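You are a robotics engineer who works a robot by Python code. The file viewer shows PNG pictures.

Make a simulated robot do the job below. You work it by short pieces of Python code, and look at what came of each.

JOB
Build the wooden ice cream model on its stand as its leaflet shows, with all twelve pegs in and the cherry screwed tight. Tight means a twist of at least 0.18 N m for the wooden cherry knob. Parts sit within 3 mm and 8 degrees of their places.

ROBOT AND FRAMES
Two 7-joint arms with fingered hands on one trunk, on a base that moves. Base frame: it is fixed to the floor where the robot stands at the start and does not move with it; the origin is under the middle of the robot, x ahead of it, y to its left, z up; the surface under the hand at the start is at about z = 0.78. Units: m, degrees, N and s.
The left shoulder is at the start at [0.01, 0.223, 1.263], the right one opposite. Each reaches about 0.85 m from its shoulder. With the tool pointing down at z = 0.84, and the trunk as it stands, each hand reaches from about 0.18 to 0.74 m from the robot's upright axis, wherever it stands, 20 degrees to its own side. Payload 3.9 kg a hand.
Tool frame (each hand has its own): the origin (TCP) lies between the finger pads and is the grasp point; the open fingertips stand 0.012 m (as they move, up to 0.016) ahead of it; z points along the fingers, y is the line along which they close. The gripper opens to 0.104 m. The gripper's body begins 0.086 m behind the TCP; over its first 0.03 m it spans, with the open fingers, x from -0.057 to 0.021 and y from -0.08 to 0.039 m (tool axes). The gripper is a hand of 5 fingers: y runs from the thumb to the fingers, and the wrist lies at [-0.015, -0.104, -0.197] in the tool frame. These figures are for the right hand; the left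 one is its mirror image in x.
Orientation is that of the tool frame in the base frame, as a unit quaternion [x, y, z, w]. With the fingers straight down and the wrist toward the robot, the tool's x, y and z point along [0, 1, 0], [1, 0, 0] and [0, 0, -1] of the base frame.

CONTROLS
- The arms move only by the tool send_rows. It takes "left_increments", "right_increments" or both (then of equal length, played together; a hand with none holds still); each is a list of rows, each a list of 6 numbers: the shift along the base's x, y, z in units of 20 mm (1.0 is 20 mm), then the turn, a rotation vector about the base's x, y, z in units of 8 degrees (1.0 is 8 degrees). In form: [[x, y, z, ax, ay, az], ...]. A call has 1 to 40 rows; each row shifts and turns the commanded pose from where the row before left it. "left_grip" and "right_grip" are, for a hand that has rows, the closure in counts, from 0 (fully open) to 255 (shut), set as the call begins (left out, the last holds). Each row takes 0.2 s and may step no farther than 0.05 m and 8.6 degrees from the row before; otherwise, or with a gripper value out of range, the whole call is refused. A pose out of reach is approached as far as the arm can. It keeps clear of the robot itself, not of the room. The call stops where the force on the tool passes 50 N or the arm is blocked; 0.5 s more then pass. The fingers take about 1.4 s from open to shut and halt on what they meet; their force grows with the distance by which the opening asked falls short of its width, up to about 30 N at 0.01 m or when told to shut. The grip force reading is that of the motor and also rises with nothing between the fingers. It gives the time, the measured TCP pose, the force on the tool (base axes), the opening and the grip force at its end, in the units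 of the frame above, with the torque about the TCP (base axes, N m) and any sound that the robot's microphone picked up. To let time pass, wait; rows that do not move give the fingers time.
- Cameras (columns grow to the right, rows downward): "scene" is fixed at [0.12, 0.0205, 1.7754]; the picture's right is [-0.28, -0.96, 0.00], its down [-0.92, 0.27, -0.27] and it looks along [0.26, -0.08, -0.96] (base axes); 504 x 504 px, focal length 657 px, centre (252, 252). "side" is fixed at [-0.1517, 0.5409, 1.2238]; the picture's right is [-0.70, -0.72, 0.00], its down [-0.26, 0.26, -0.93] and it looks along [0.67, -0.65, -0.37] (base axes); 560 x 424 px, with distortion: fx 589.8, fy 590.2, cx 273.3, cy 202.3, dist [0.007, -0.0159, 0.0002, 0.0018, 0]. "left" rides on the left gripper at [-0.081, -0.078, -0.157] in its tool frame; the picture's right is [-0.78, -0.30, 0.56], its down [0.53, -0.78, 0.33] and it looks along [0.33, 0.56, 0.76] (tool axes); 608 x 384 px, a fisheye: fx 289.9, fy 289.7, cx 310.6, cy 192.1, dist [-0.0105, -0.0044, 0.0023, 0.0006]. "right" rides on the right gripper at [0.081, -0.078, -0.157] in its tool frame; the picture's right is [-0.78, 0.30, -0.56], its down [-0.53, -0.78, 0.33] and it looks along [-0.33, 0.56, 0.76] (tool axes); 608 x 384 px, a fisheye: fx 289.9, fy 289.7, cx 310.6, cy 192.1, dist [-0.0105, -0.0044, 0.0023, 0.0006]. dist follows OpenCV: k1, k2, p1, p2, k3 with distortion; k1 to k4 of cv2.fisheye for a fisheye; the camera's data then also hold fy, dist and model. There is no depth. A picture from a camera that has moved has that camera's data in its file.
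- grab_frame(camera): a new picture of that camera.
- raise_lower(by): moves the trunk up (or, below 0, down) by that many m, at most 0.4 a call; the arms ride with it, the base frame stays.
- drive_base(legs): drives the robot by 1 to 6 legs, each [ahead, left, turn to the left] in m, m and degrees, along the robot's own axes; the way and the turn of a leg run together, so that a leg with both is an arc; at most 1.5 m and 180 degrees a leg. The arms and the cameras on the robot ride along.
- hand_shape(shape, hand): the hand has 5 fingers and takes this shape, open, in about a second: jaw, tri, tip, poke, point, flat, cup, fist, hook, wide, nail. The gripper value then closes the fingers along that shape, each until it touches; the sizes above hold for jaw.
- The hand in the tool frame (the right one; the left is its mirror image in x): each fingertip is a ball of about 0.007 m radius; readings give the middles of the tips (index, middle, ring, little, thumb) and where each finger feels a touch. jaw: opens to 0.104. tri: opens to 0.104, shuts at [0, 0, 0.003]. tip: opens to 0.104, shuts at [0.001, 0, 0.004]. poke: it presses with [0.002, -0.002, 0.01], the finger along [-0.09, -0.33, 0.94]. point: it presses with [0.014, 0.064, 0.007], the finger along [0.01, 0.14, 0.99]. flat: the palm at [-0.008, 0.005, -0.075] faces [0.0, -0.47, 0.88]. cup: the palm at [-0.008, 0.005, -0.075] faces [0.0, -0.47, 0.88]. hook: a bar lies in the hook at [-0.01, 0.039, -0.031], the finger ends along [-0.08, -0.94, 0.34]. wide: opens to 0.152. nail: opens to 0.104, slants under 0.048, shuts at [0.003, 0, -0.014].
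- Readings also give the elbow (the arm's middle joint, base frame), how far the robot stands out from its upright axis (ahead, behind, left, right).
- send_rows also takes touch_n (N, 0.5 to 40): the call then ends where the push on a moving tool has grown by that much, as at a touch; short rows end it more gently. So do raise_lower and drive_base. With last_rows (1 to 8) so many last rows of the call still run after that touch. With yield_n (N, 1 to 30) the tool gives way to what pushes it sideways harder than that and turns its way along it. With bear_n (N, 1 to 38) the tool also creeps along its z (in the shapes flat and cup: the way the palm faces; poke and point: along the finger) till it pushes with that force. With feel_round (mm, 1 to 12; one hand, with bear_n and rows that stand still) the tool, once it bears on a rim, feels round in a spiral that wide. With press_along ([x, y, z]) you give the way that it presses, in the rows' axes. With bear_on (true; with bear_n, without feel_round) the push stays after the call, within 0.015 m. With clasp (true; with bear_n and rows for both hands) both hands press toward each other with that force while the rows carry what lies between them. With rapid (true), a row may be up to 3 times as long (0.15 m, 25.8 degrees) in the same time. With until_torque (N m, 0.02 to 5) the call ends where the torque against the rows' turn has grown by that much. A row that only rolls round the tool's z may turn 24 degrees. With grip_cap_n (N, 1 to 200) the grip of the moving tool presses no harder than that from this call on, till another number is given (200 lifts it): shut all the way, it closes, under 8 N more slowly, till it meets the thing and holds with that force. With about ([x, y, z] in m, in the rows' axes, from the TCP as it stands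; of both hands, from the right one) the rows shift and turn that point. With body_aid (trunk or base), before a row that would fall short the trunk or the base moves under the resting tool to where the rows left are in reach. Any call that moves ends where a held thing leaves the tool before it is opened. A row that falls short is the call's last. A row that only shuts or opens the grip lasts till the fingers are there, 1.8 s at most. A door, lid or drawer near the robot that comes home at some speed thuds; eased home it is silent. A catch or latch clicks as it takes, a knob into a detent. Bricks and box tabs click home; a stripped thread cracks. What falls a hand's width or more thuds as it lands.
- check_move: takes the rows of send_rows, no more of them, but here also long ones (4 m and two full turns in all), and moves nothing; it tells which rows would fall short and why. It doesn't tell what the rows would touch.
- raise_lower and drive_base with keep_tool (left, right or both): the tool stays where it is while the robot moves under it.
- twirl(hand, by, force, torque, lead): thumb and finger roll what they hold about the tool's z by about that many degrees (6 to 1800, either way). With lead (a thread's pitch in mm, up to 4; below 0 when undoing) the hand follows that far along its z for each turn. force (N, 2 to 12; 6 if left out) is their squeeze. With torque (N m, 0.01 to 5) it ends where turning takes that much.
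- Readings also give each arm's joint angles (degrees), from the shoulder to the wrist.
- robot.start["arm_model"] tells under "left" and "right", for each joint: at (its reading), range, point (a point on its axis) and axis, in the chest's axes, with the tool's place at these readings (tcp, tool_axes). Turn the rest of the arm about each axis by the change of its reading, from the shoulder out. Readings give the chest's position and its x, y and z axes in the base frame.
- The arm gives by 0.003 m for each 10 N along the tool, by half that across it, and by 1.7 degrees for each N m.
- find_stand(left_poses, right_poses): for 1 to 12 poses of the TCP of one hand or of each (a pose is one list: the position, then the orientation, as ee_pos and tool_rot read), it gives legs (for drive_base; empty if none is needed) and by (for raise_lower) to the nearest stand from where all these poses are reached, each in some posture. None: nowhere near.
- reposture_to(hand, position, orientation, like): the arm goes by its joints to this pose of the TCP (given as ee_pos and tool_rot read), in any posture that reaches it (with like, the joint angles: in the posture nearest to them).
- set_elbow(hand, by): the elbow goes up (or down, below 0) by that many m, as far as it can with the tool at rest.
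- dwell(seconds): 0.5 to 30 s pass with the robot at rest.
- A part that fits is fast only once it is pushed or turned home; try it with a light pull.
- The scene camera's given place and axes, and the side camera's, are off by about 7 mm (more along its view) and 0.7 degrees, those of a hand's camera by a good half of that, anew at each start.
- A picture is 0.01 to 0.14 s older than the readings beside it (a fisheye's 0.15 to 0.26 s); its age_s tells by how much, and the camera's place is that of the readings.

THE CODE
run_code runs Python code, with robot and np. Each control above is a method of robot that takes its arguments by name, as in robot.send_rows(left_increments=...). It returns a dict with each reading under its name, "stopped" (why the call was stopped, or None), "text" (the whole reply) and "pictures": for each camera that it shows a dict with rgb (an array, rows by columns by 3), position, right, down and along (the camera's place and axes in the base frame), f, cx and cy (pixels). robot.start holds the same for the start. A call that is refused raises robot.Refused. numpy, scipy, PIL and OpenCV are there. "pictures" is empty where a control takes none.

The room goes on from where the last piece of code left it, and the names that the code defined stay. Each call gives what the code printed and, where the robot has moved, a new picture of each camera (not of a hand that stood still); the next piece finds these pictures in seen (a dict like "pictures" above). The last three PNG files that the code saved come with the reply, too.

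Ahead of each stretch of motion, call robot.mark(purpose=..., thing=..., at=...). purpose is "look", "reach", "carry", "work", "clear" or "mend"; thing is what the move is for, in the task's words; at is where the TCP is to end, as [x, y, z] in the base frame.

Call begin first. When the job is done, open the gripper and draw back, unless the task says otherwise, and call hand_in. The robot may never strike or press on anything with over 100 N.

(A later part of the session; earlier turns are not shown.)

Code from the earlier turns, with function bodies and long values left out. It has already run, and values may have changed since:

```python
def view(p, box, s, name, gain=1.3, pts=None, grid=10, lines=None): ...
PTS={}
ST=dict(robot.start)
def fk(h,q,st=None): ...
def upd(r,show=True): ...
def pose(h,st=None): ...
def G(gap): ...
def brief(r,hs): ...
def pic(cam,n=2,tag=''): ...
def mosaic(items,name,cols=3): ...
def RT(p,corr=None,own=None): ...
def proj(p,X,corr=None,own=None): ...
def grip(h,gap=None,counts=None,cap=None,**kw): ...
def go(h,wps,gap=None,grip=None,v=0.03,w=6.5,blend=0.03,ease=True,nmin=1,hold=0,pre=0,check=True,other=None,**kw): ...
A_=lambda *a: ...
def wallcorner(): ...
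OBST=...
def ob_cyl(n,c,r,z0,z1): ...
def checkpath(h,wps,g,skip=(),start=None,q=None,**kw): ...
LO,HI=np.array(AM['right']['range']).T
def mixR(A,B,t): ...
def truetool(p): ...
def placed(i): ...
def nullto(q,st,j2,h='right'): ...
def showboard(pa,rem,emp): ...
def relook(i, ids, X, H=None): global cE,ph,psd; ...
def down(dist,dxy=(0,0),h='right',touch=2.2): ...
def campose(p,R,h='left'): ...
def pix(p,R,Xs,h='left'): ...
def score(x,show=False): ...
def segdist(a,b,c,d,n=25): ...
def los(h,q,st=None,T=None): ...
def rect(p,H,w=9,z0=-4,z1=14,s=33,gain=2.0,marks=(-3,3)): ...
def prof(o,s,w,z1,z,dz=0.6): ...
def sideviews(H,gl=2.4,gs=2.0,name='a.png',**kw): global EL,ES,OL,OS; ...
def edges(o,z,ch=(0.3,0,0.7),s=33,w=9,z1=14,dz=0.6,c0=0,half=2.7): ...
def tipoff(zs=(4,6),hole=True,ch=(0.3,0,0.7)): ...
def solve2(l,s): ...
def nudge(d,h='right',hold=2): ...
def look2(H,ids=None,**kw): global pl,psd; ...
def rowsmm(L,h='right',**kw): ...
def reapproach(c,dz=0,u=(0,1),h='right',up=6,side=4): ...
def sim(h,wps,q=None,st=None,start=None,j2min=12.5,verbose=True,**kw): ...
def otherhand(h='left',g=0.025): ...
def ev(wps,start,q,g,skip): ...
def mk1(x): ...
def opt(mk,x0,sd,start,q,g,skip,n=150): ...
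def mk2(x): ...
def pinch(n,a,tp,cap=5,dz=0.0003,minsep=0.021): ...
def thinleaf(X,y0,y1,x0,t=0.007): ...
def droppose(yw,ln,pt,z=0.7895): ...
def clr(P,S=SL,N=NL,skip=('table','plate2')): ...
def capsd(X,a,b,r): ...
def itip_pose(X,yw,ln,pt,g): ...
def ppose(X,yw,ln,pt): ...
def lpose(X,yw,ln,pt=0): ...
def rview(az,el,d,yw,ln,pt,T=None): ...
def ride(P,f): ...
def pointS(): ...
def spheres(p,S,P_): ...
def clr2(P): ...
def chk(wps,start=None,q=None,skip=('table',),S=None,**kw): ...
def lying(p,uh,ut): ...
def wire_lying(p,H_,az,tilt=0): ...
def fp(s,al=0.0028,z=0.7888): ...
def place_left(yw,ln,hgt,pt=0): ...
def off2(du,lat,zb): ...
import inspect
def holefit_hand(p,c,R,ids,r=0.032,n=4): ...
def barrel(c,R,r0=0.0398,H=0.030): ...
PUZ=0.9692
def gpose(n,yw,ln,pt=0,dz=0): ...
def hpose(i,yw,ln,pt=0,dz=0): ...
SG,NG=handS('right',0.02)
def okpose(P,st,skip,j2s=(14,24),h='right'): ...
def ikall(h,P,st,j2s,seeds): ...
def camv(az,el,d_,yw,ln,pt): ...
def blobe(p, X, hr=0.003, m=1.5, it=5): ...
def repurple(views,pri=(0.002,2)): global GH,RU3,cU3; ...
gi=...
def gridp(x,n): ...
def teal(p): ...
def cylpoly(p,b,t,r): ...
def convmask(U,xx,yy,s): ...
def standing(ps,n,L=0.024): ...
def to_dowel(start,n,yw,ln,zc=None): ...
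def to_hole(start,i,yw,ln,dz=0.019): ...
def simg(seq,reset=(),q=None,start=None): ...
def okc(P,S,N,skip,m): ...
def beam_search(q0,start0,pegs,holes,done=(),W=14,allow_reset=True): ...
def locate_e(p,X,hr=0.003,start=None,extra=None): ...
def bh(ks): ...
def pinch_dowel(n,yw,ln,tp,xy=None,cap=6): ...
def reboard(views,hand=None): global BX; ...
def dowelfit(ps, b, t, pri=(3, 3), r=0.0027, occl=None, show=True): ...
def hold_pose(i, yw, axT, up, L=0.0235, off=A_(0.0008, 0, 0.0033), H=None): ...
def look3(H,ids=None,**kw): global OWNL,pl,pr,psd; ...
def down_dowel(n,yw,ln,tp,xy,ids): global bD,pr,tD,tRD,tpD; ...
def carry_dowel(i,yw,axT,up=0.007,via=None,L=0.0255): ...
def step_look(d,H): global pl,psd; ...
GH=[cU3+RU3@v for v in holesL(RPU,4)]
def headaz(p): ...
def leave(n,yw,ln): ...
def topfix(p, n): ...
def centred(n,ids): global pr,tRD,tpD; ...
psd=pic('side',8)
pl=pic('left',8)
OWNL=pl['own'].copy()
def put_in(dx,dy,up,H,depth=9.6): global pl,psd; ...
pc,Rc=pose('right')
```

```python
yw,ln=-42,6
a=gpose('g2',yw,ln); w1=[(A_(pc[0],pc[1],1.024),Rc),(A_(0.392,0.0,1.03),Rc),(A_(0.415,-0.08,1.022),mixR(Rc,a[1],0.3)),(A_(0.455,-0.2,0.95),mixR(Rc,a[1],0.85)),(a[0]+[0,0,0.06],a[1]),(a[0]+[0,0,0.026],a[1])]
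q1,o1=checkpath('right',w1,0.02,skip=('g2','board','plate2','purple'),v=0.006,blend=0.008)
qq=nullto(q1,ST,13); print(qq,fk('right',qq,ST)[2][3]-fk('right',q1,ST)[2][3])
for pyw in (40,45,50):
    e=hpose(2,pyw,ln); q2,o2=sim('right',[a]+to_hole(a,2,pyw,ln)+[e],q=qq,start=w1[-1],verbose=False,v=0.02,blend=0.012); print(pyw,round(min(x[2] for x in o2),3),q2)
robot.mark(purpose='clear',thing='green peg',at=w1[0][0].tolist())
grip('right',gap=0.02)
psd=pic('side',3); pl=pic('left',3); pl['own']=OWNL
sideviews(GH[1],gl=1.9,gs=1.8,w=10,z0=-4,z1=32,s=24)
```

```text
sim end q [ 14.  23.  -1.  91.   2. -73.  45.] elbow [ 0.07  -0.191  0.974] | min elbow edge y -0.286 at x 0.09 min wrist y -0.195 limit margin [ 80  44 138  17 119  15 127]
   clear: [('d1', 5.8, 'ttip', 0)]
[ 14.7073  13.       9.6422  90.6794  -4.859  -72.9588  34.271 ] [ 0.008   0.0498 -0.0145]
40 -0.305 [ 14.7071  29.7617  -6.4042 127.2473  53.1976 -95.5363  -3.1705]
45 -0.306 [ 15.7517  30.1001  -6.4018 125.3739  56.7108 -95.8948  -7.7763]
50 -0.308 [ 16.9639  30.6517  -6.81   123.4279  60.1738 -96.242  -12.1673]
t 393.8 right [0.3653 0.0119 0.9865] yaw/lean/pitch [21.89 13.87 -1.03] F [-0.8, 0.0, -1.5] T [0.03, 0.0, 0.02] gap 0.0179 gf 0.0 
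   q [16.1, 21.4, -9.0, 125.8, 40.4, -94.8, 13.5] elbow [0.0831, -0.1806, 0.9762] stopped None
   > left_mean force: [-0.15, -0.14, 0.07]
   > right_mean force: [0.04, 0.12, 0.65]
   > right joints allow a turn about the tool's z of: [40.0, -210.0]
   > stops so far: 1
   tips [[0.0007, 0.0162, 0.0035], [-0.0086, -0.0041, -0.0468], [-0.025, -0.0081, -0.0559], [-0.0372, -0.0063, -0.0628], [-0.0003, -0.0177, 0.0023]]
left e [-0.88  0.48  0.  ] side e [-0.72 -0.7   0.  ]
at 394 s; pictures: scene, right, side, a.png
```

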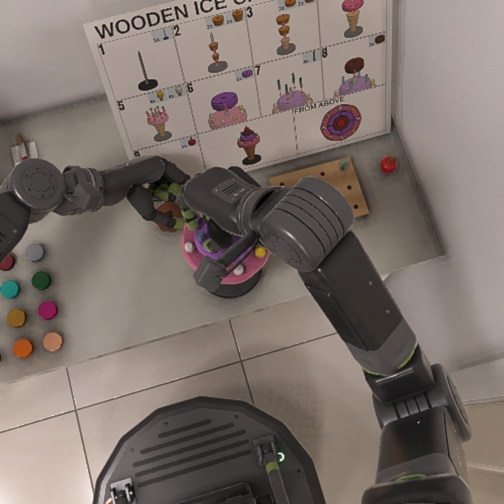

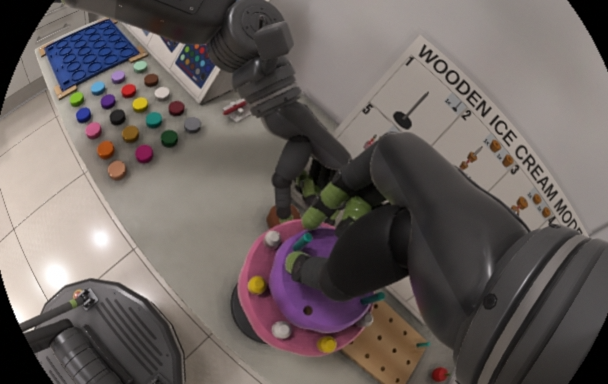

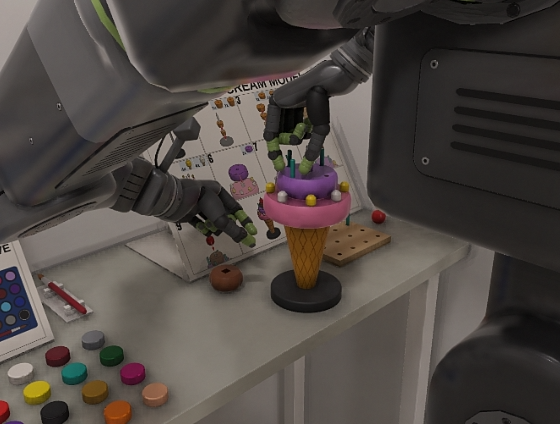

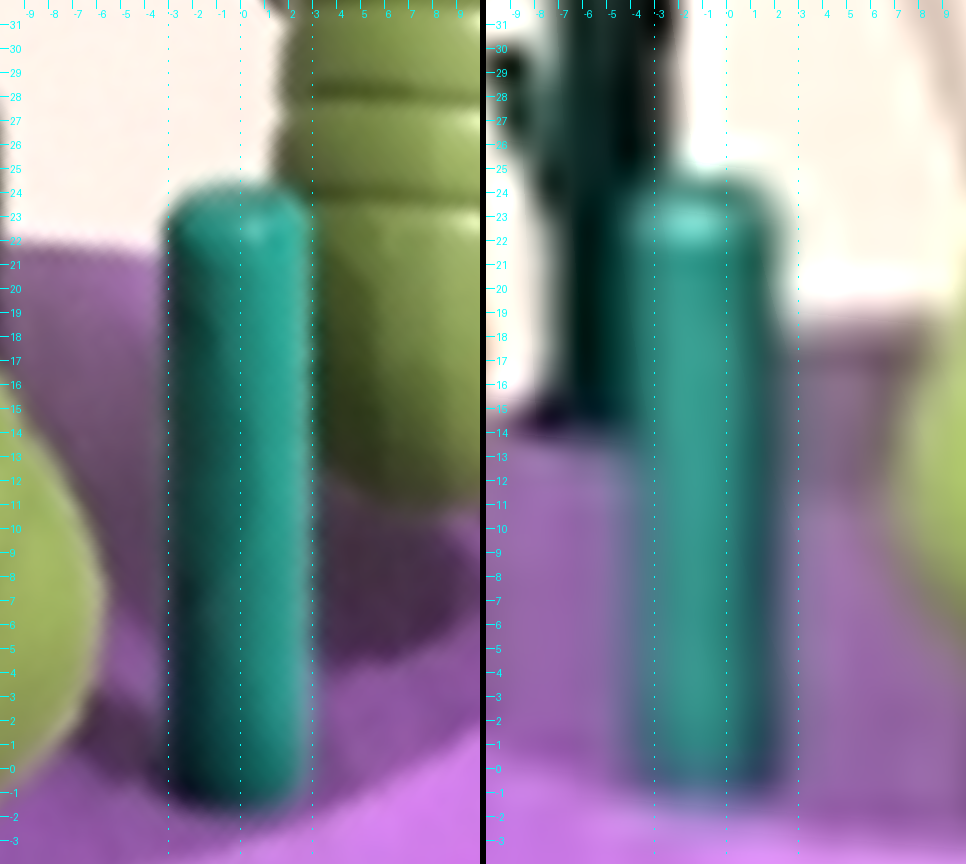

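```python
robot.mark(purpose='reach',thing='green peg',at=a[0].tolist())
go('right',w1,v=0.024,blend=0.008,hold=0)
q1=np.array(ST['right_joint angles'],float)
if q1[1]>15:
    qq=nullto(q1,ST,13.5); dz=float((fk('right',qq,ST)[2][3]-fk('right',q1,ST)[2][3])[2]); print(dz)
    r=upd(robot.set_elbow(hand='right',by=dz),False); brief(r,['right'])
pr=pic('right',8); pl=pic('left',8); pl['own']=OWNL; psd=pic('side',8); psc=pic('scene',8)
view(pr,(0,0,608,384),1.6,'a.png',1.3,grid=0,pts=proj(pr,np.array([[*PTS[k][:2],0.7915] for k in gi])))
view(pl,(400,40,608,260),4,'b.png',1.6,grid=20,pts=proj(pl,np.array(GH)))
```

```text
t 398.2 right [ 0.4686 -0.2394  0.8336] yaw/lean/pitch [-41.89   6.25   0.22] F [0.1, 0.1, -0.2] T [-0.01, 0.0, -0.03] gap 0.018 gf 0.1 
   q [13.8, 21.6, 0.8, 90.9, 1.2, -73.3, 43.8] elbow [0.0688, -0.1851, 0.9753] stopped None
   > right joints allow a turn about the tool's z of: [120.0, -140.0]
   > stops so far: 1
-0.011684235604270565
t 399.1 right [ 0.4686 -0.2396  0.8341] yaw/lean/pitch [-41.89   6.2    0.12] F [-0.4, 0.7, -0.8] T [0.02, -0.01, 0.01] gap 0.018 gf 0.0 
   q [14.1, 16.9, 5.8, 90.8, -1.9, -73.1, 38.5] elbow [0.0728, -0.1597, 0.9656] stopped None
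   > stops so far: 1
at 399 s; pictures: scene, right, side, a.png, b.png
```

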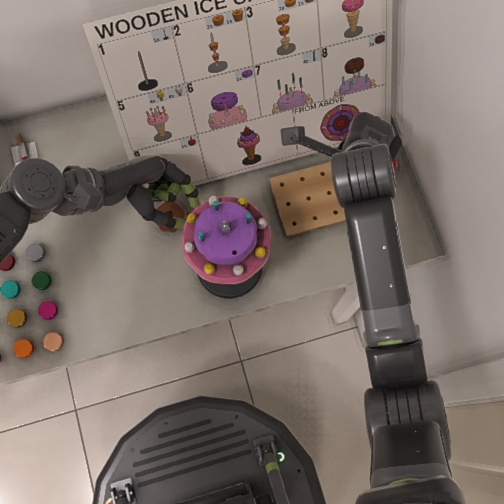

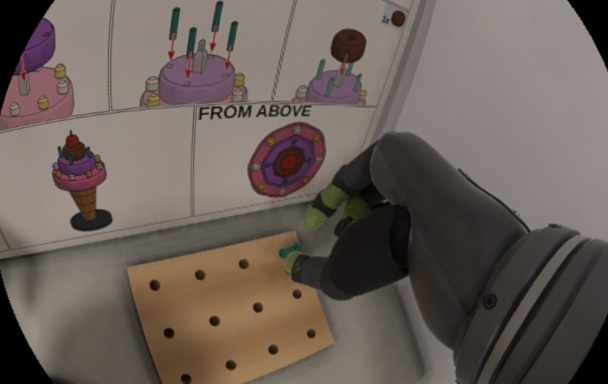

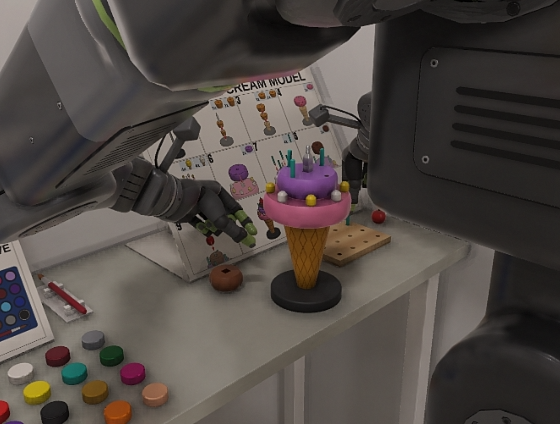

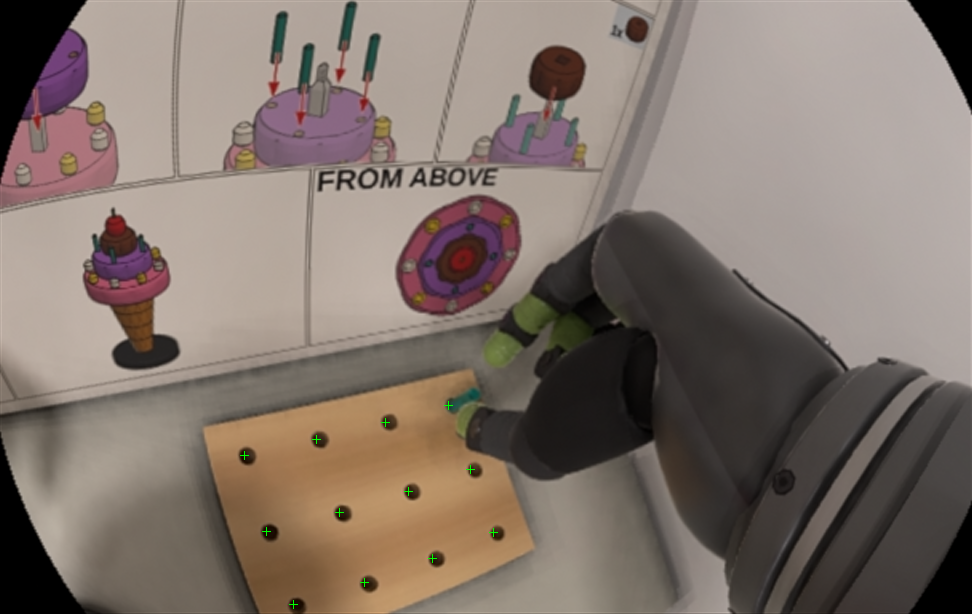

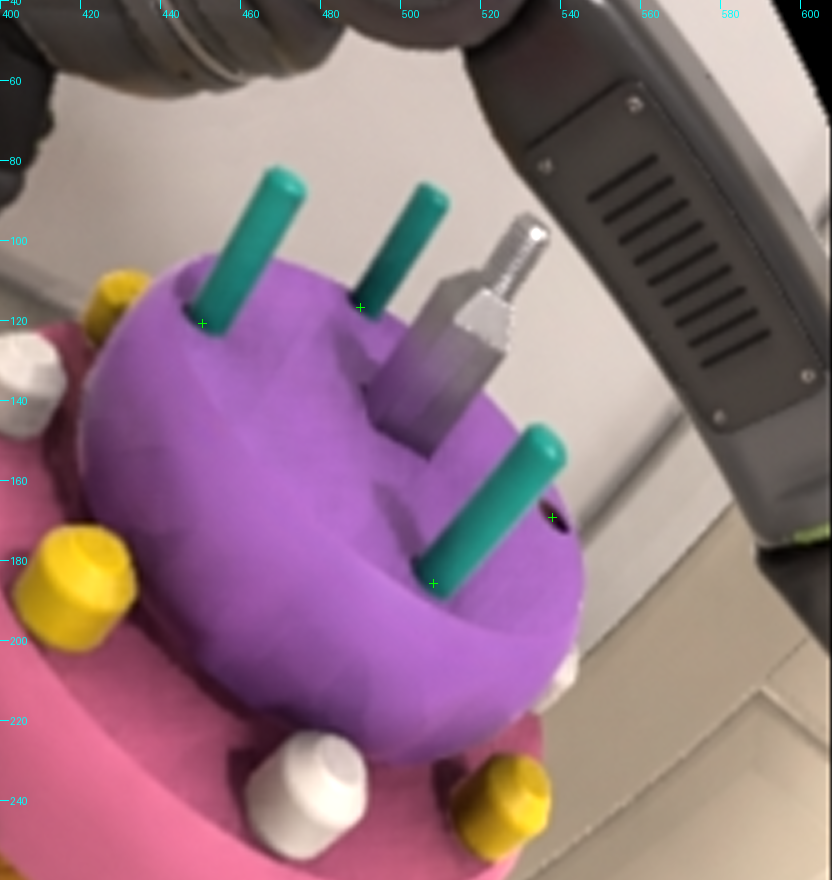

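```python
repurple([(psc,[2]),(psd,[2]),(pl,[2])],pri=(0.0003,1.5))
pr['own']=np.zeros(6); ids=('g1','w1','w2','w3','y1','g3','g4','y3','w4','y4')
locate_e(pr,bh(ids)); tp,tR=truetool(pr); print('true-read',(tp-pose('right')[0])*1e3); topfix(pr,'g2')
o=down_dowel('g2',-42,6,tp,PTS['g2'][:2],('g1','w1','w2','w3','y1','g3','y3','w4'))
```

```text
c [ 0.3682 -0.0193  0.9693] yaw,tiltY,tiltX [5.98 0.38 0.09] sd [0.14 0.28 0.28 1.49 0.58 0.58] own [0. 0. 0. 0. 0. 0.] err [[0.4], [0.3], [0.2]]
right own [-1.3  0.2  0.9] [-0.03 -0.11  0.13] [0.1 0.1 0.1 0.2 0.1 0.  0.  0.  0.1 0.1]
true-read [ 1.6413  2.1488 -0.748 ]
g2 top px [295.4 246.4] off [ 0.2 -0.2]
move [ -1.7764  -0.9885 -22.8136]
t 400.6 right [ 0.4676 -0.2391  0.8124] yaw/lean/pitch [-41.89   6.2    0.12] F [0.6, 1.0, 0.1] T [0.0, 0.02, 0.0] gap 0.018 gf 0.0 
   q [13.0, 16.4, 5.6, 88.1, -2.5, -69.4, 39.1] elbow [0.068, -0.1578, 0.9633] stopped None
   > left_mean force: [0.0, -0.08, -0.05]
   > right_mean force: [-0.21, 0.39, 0.04]
   > right joints allow a turn about the tool's z of: [110.0, -130.0]
   > stops so far: 1
right own [-0.3 -0.1  0.6] [-0.02 -0.07  0.14] [0.1 0.2 0.1 0.2 0.1 0.  0.1 0. ]
g2 top px [307.8 236.3] off [ 0.1 -0.5]
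axis at pinch level (upright / seen) [[0.6, 0.1, 3.6], [0.4, 0.4, 3.6]] top [ 1.1  0.5 -3.8] tips [0.0007 0.0162 0.0035] [-0.0003 -0.0177  0.0023]
at 401 s; pictures: scene, right, side, b.png
```

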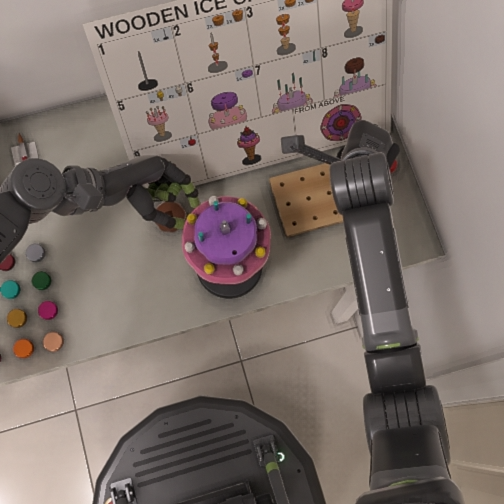

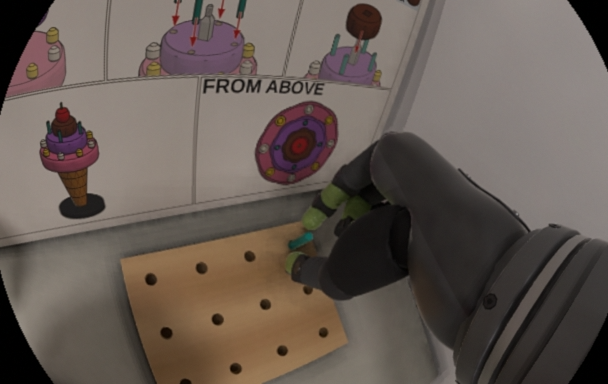

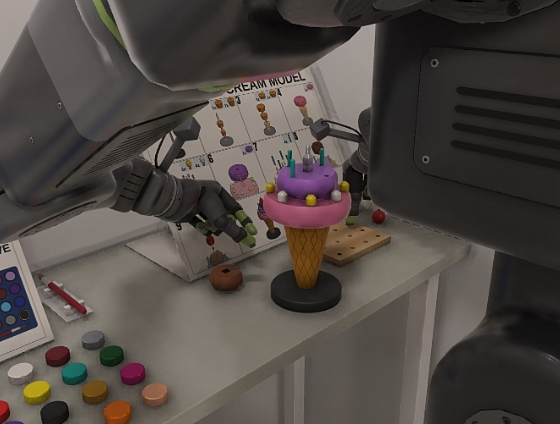

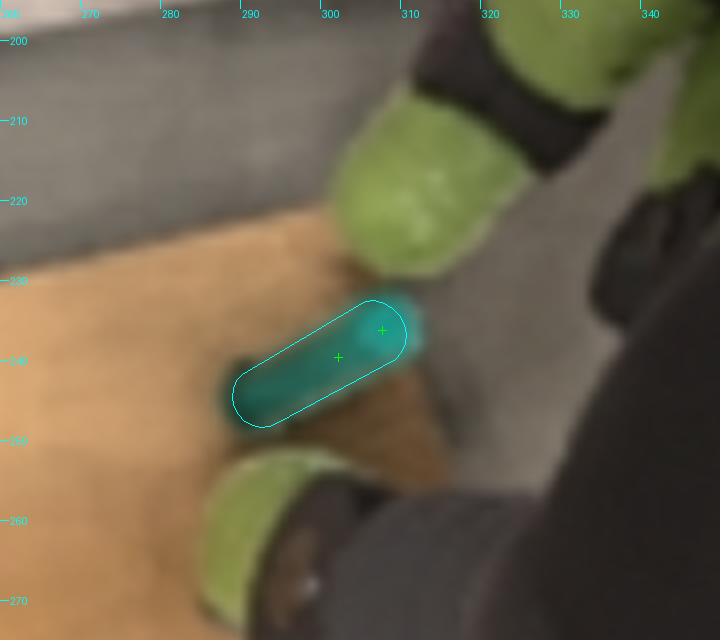

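```python
r=grip('right',gap=0.003,cap=3.5); OBST.pop('g2',None)
pr=pic('right',2); view(pr,(260,195,350,275),8,'a.png',1.6,grid=10)
Rc=pose('right')[1]; axT=Rc.T@A_(0,0,1)+A_(0,0.015,0); axT/=np.linalg.norm(axT)
for via in ([(A_(0.43,-0.17,0.95),0.3),(A_(0.345,-0.095,1.02),0.8)],[(A_(0.43,-0.17,0.95),0.5),(A_(0.345,-0.095,1.02),0.9)],[(A_(0.42,-0.15,0.96),0.2),(A_(0.345,-0.095,1.02),0.7)]):
    hv,w2=carry_dowel(2,43,axT,via=via)
```

```text
t 401.9 right [ 0.4675 -0.239   0.8125] yaw/lean/pitch [-41.89   6.2    0.12] F [1.7, -0.5, -0.3] T [0.01, -0.02, 0.01] gap 0.0041 gf 3.6 
   q [13.0, 16.4, 5.6, 88.1, -2.5, -69.4, 39.1] elbow [0.068, -0.1578, 0.9633] stopped None
   > left_mean force: [0.14, 0.15, 0.14]
   > right_mean force: [-0.07, -0.05, -0.07]
   > right_touch: [[0.0028, 0.0029, 0.0035], -, -, -, [0.0017, -0.0033, 0.0033]]
   > right joints allow a turn about the tool's z of: [110.0, -130.0]
   > stops so far: 1
   tips [[0.0025, 0.0096, 0.0037], [-0.0088, -0.0028, -0.051], [-0.0254, -0.0067, -0.0592], [-0.0363, -0.0087, -0.0646], [0.0004, -0.0092, 0.0031]]
[ 0.3376 -0.0241  1.0063] [43.      6.2037 -0.7411]
sim end q [ 18.  30.  -5. 127.  57. -98.  -5.] elbow [ 0.083 -0.224  0.996] | min elbow edge y -0.313 at x 0.06 min wrist y -0.196 limit margin [ 78  40 139  16 106  15 133]
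   clear: ('post', 12)
dowel {'board': 12.3}
[ 0.3376 -0.0241  1.0063] [43.      6.2037 -0.7411]
sim end q [ 18.  30.  -5. 127.  57. -98.  -5.] elbow [ 0.083 -0.225  0.997] | min elbow edge y -0.325 at x 0.06 min wrist y -0.207 limit margin [ 78  40 141  17 103  15 133]
   clear: ('post', 12)
dowel {'board': 12.3}
[ 0.3376 -0.0241  1.0063] [43.      6.2037 -0.7411]
sim end q [ 18.  30.  -5. 127.  57. -98.  -5.] elbow [ 0.083 -0.225  0.996] | min elbow edge y -0.312 at x 0.06 min wrist y -0.196 limit margin [ 78  40 141  13 106  15 133]
   clear: ('post', 12)
dowel {'board': 12.3}
at 402 s; pictures: scene, right, side, a.png
```

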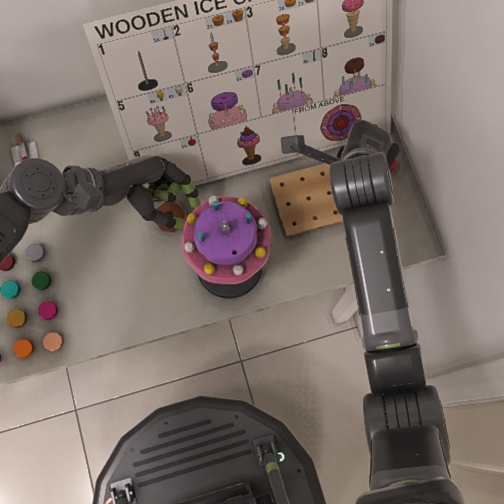

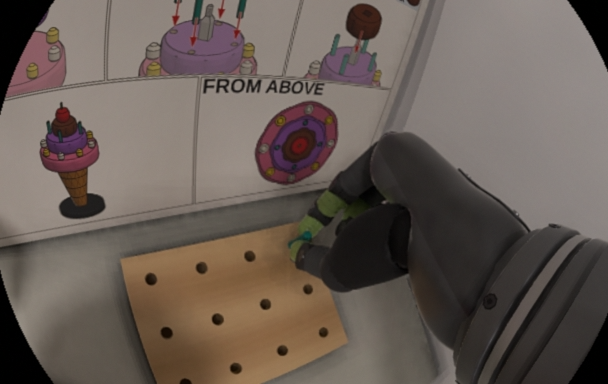

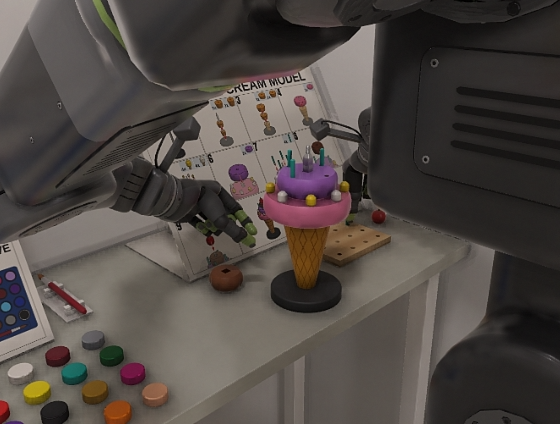

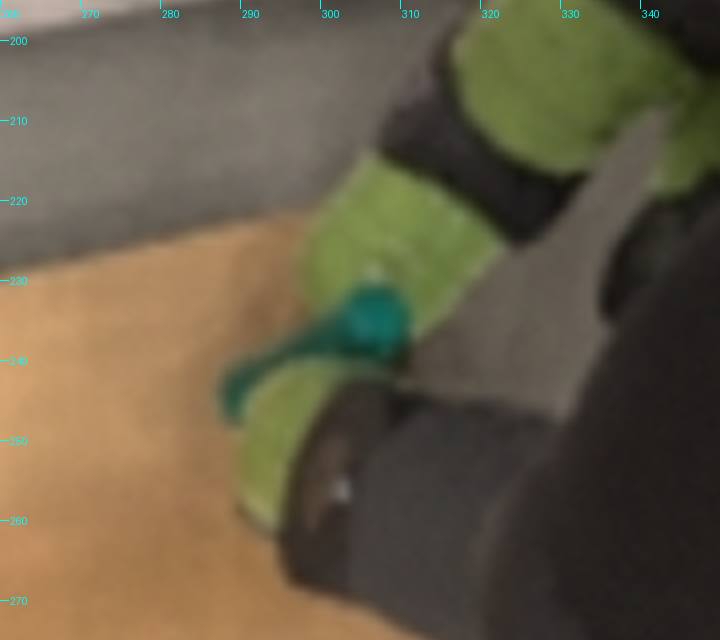

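```python
hv,w2=carry_dowel(2,43,axT,via=[(A_(0.43,-0.17,0.95),0.27),(A_(0.345,-0.095,1.02),0.78)])
robot.mark(purpose='carry',thing='green peg',at=(hv[0]-[0,0,0.018]).tolist())
go('right',w2,v=0.026,blend=0.012,hold=3)
psd=pic('side',8); pl=pic('left',8); pl['own']=OWNL; pr=pic('right',4)
sideviews(GH[2],gl=1.9,gs=1.8,w=10,z0=-4,z1=36,s=22)
view(pr,(240,195,350,295),6,'b.png',1.6,grid=10)
```

```text
[ 0.3376 -0.0241  1.0063] [43.      6.2037 -0.7411]
sim end q [ 18.  30.  -5. 127.  57. -98.  -5.] elbow [ 0.083 -0.224  0.996] | min elbow edge y -0.313 at x 0.06 min wrist y -0.196 limit margin [ 78  40 139  15 106  15 133]
   clear: ('post', 12)
dowel {'board': 12.3}
t 406.6 right [ 0.3372 -0.0252  1.0071] yaw/lean/pitch [42.74  6.18 -0.68] F [-0.1, -0.6, -0.4] T [0.02, -0.02, 0.03] gap 0.004 gf 2.2 
   q [17.8, 32.1, -6.6, 127.5, 58.2, -96.2, -2.7] elbow [0.0801, -0.2359, 1.0019] stopped None
   > left_mean force: [0.11, -0.06, -0.04]
   > right_mean force: [0.18, 0.22, -0.04]
   > right_touch: [[0.0021, 0.003, 0.0044], -, -, -, [0.0022, -0.002, 0.0035]]
   > right joints allow a turn about the tool's z of: [50.0, -200.0]
   > stops so far: 1
left e [-0.85  0.52  0.  ] side e [-0.76 -0.65  0.  ]
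at 407 s; pictures: scene, right, side, a.png, b.png
```

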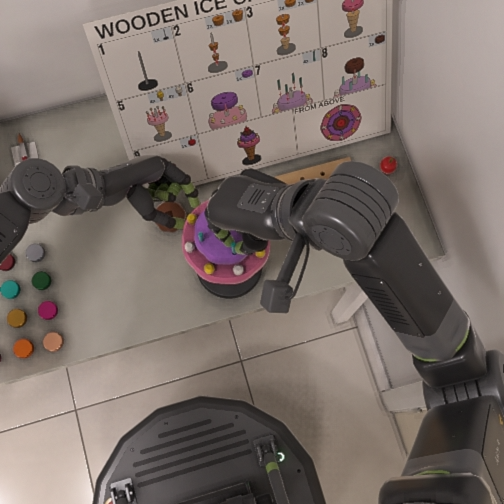

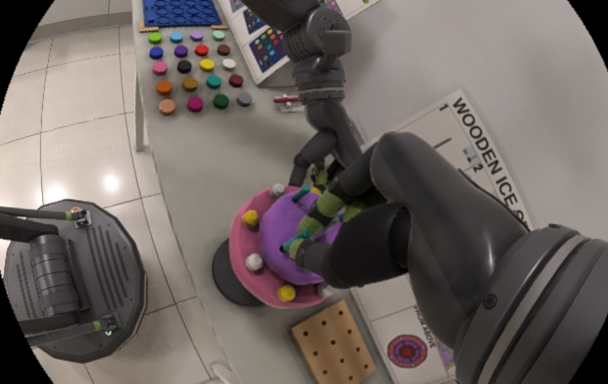

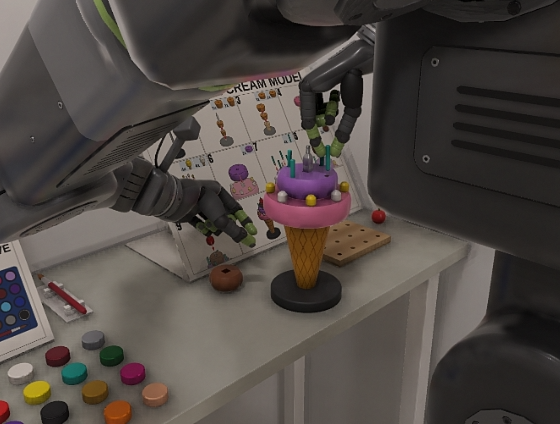

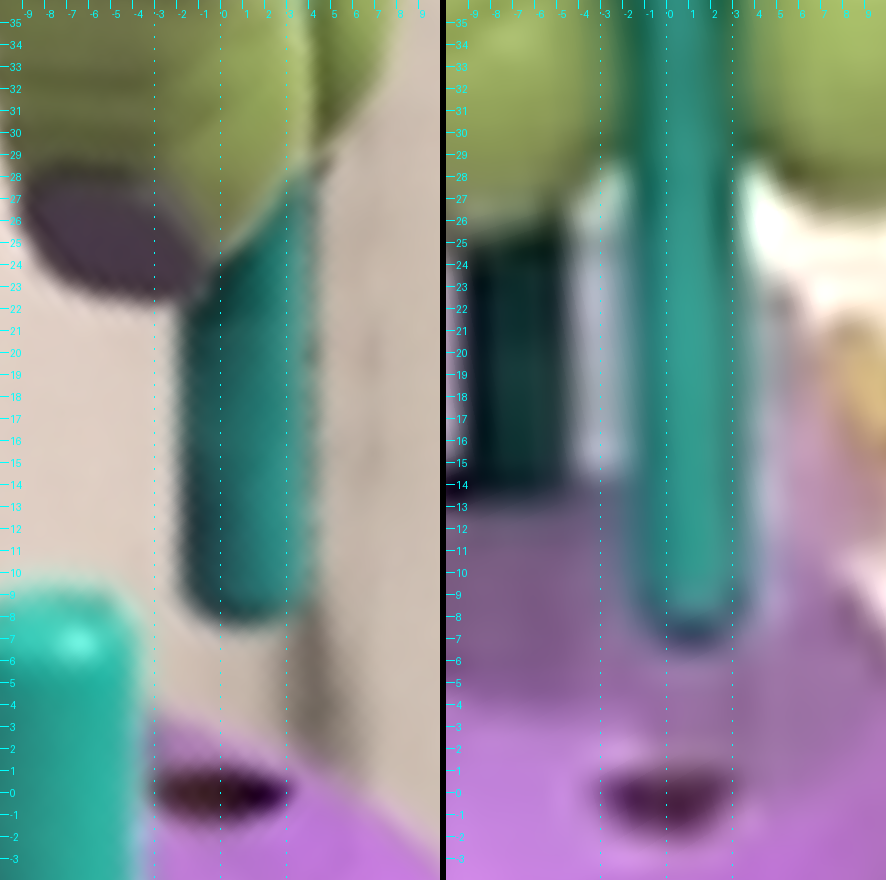

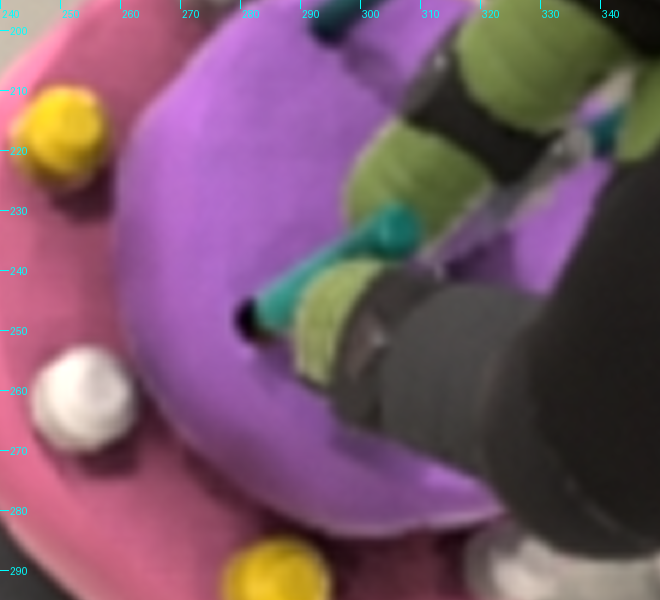

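```python
step_look((1.4,0.2,-5.6),GH[2])
```

```text
t 407.9 [0.3393, -0.0247, 1.0003] [17.0, 32.1, -6.9, 127.0, 57.6, -95.2, -3.4] F [-0.3, 1.0, -0.3] [-0.08, -0.41, -0.17] gf 3.4 None
[[0.0016, 0.0037, 0.0039], None, None, None, [0.0017, -0.0022, 0.0028]]
left e [-0.85  0.52  0.  ] side e [-0.76 -0.65  0.  ]
at 408 s; pictures: scene, right, side, a.png
```

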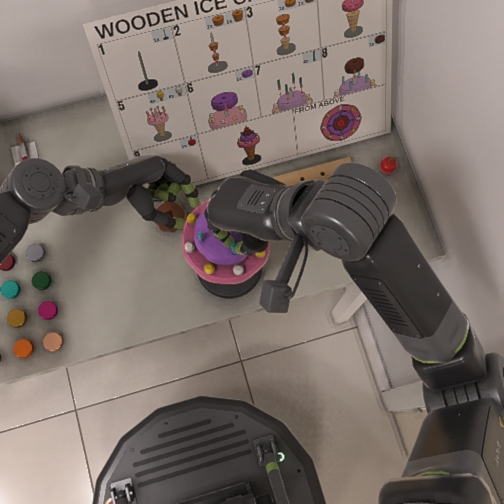

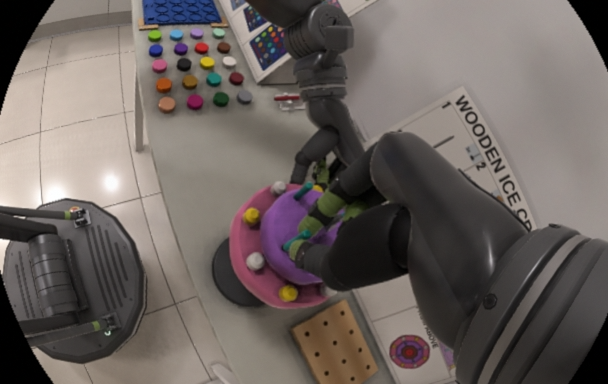

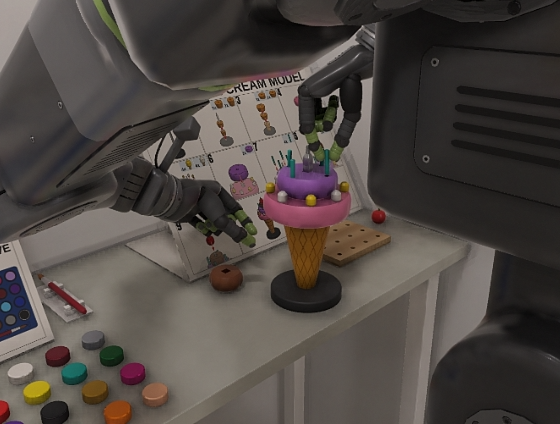

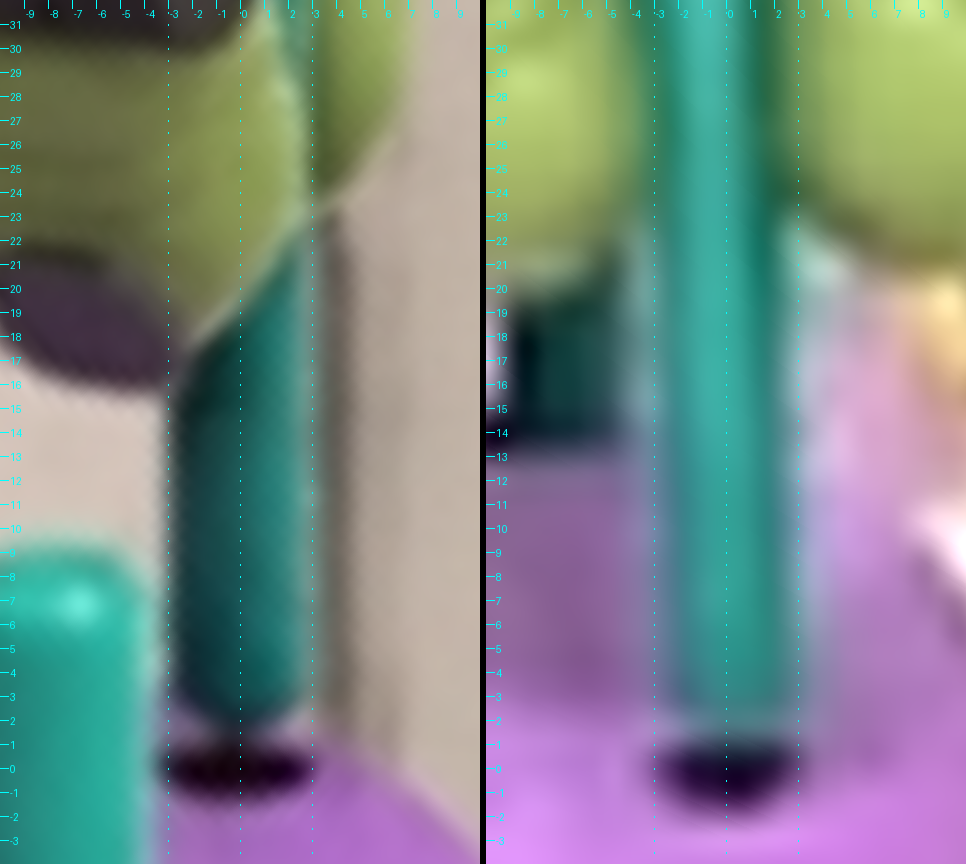

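```python
put_in(0.1,0.0,2.0,GH[2],depth=9.4)
```

```text
t 410.4 [0.3392, -0.0239, 0.9904] [15.6, 32.0, -7.3, 126.3, 56.7, -93.6, -4.6] F [0.3, -0.8, -0.9] None gf 2.6 None
[[0.0024, 0.003, 0.0041], None, None, None, [0.0021, -0.0024, 0.0027]]
left e [-0.85  0.52  0.  ] side e [-0.76 -0.65  0.  ]
at 410 s; pictures: scene, right, side, a.png
```

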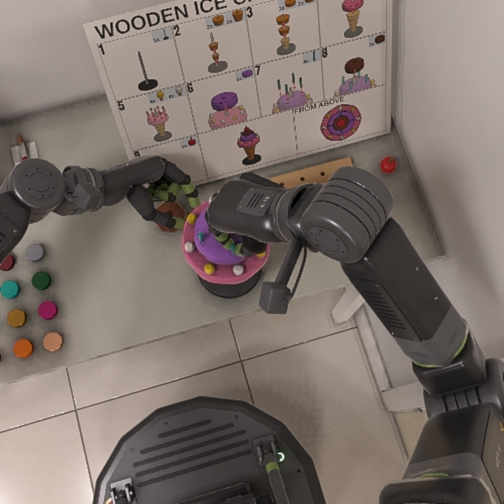

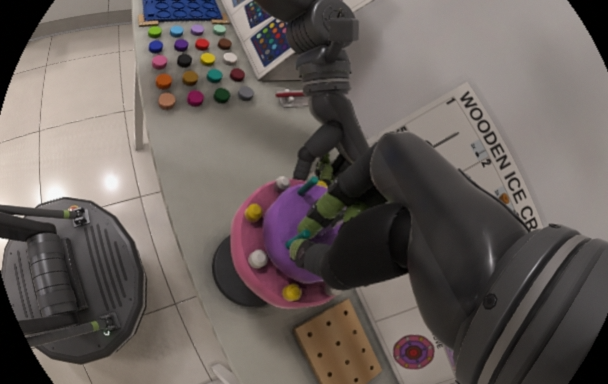

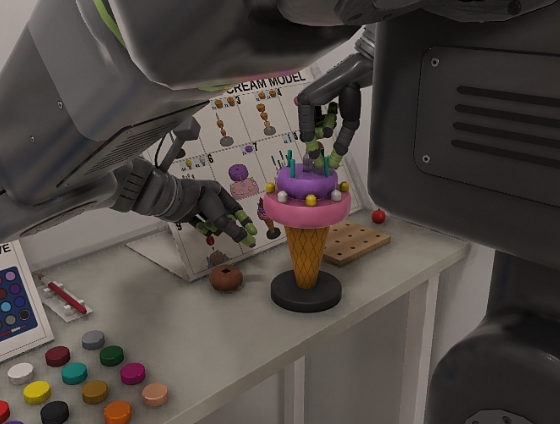

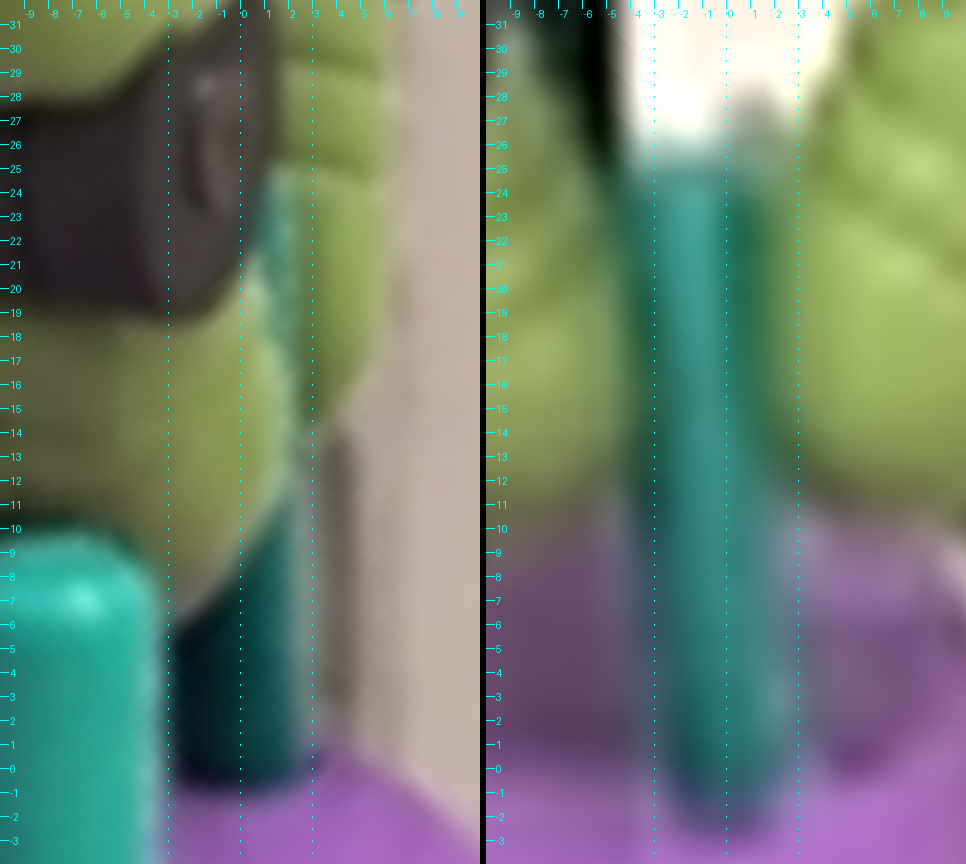

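```python
robot.mark(purpose='clear',thing='green peg',at=(pose('right')[0]+[0,0,0.035]).tolist())
r=upd(robot.send_rows(right_increments=[[0,0,-0.06,0,0,0],[0]*6],right_grip=G(0.017)),False); brief(r,['right'])
ob_cyl('d2',GH[2][:2],0.003,PUZ,PUZ+0.024)
psd=pic('side',6); pl=pic('left',6); pl['own']=OWNL; pr=pic('right',4)
sideviews(GH[2],gl=1.9,gs=1.8,w=10,z0=-4,z1=32,s=24)
view(pr,(240,175,360,295),6,'b.png',1.6,grid=10)
```

```text
t 411.3 right [ 0.3394 -0.0244  0.9883] yaw/lean/pitch [42.74  6.18 -0.68] F [-0.9, 0.4, 0.4] T [0.02, 0.01, -0.01] gap 0.0115 gf 0.1 
   q [15.5, 31.9, -7.4, 126.2, 56.5, -93.4, -4.7] elbow [0.0695, -0.2377, 0.9989] stopped None
   > right joints allow a turn about the tool's z of: [60.0, -200.0]
   > stops so far: 1
left e [-0.85  0.52  0.  ] side e [-0.76 -0.65  0.  ]
at 412 s; pictures: scene, right, side, a.png, b.png
```

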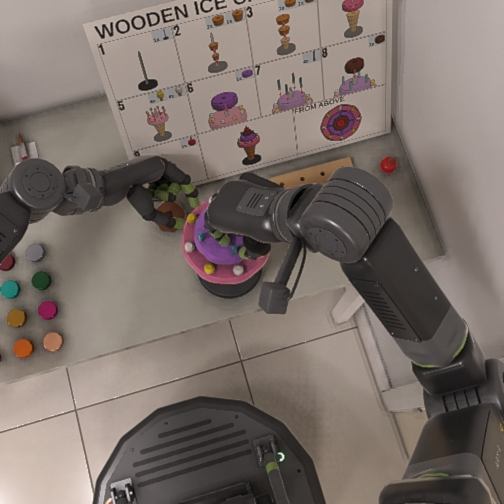

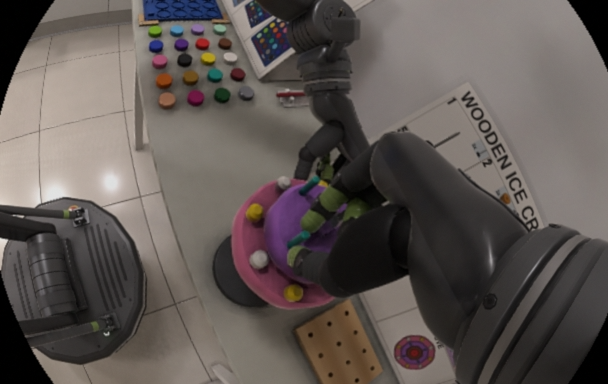

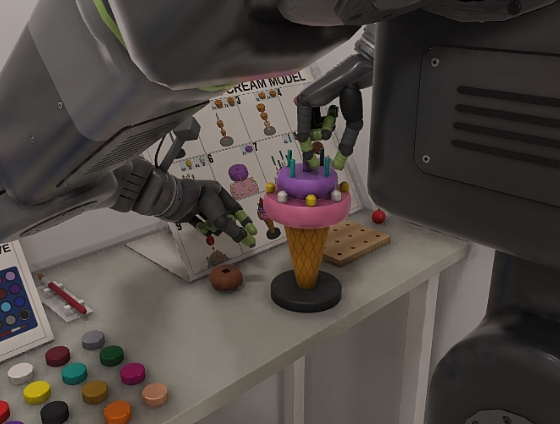

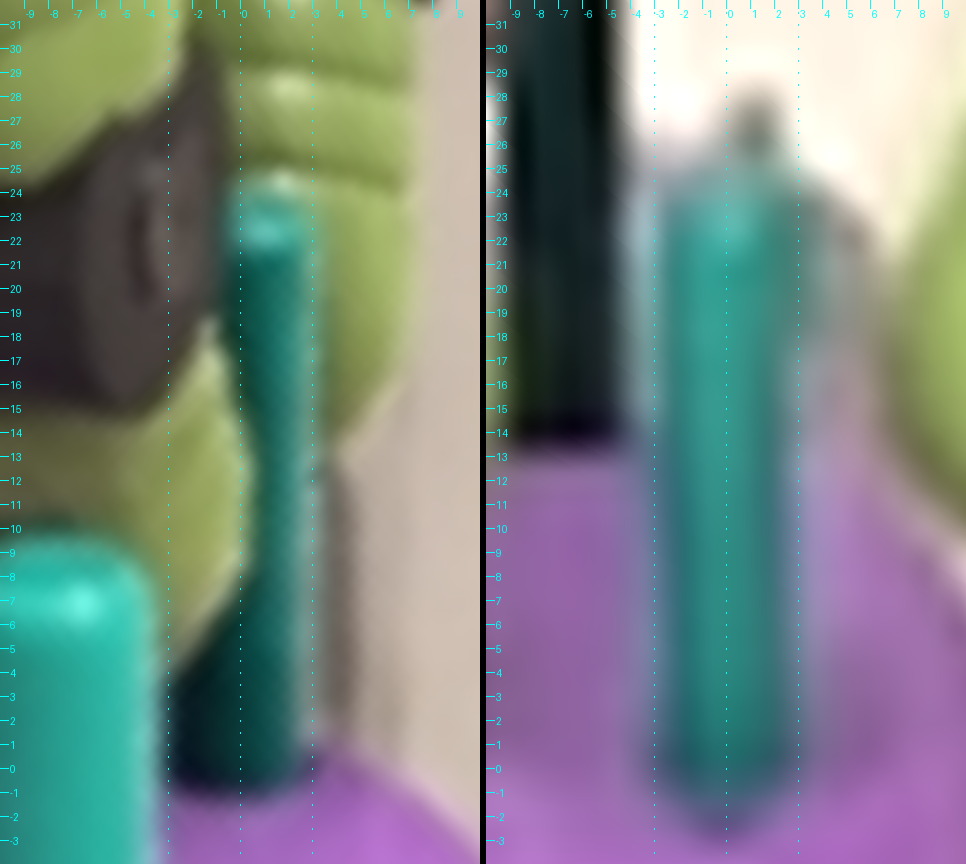

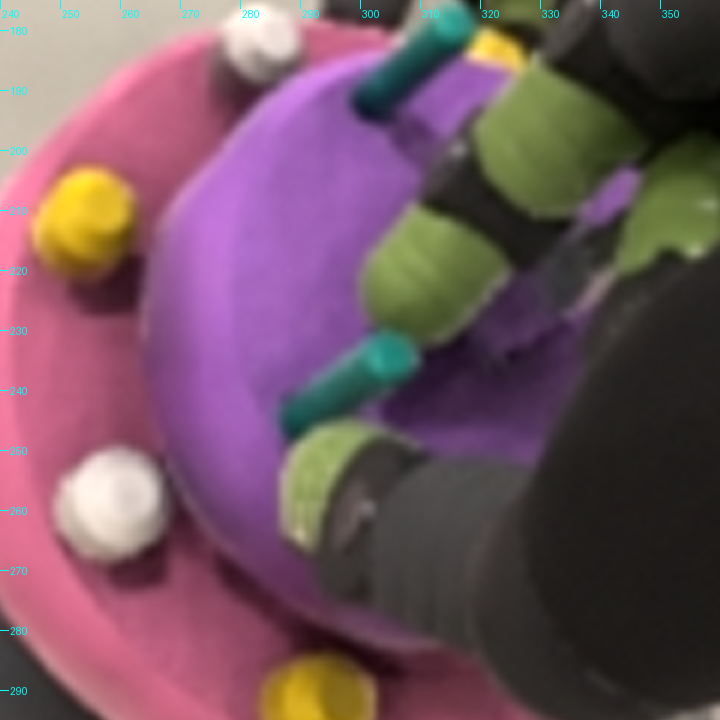

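```python
psc=pic('scene',16); psd=pic('side',16)
CH=PTS['ch']; BR=PTS['br']
def circle3(p,c,r):
    R,t=RT(p); v=(c-t)/np.linalg.norm(c-t); e1=np.cross(v,[0,0,1]); e1/=np.linalg.norm(e1); e2=np.cross(v,e1); a=np.linspace(0,2*np.pi,41); return proj(p,c+r*(np.outer(np.cos(a),e1)+np.outer(np.sin(a),e2)))
mosaic([(p,proj(p,CH+[0,0,0.004])[0],r_,1.5,dict(grid=10,lines=[circle3(p,CH,0.0125)],pts=proj(p,np.array([CH+[0,0,0.0125],CH+[0,0,0.025],CH-[0,0,0.0132]])))) for p,r_ in ((psc,18),(psd,18))]+[(p,proj(p,BR-[0,0,0.01])[0],r_,1.8,dict(grid=10,pts=proj(p,BR))) for p,r_ in ((psd,25),)],'a.png',3)
print(list(OBST)); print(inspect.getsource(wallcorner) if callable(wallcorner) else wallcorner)
```

```text
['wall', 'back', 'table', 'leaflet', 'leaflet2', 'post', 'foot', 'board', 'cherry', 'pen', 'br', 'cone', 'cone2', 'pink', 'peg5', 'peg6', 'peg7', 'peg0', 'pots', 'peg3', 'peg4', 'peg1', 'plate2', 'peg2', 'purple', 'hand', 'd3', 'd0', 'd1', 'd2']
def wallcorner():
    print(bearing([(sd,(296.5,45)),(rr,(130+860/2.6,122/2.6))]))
at 412 s; pictures: a.png
```

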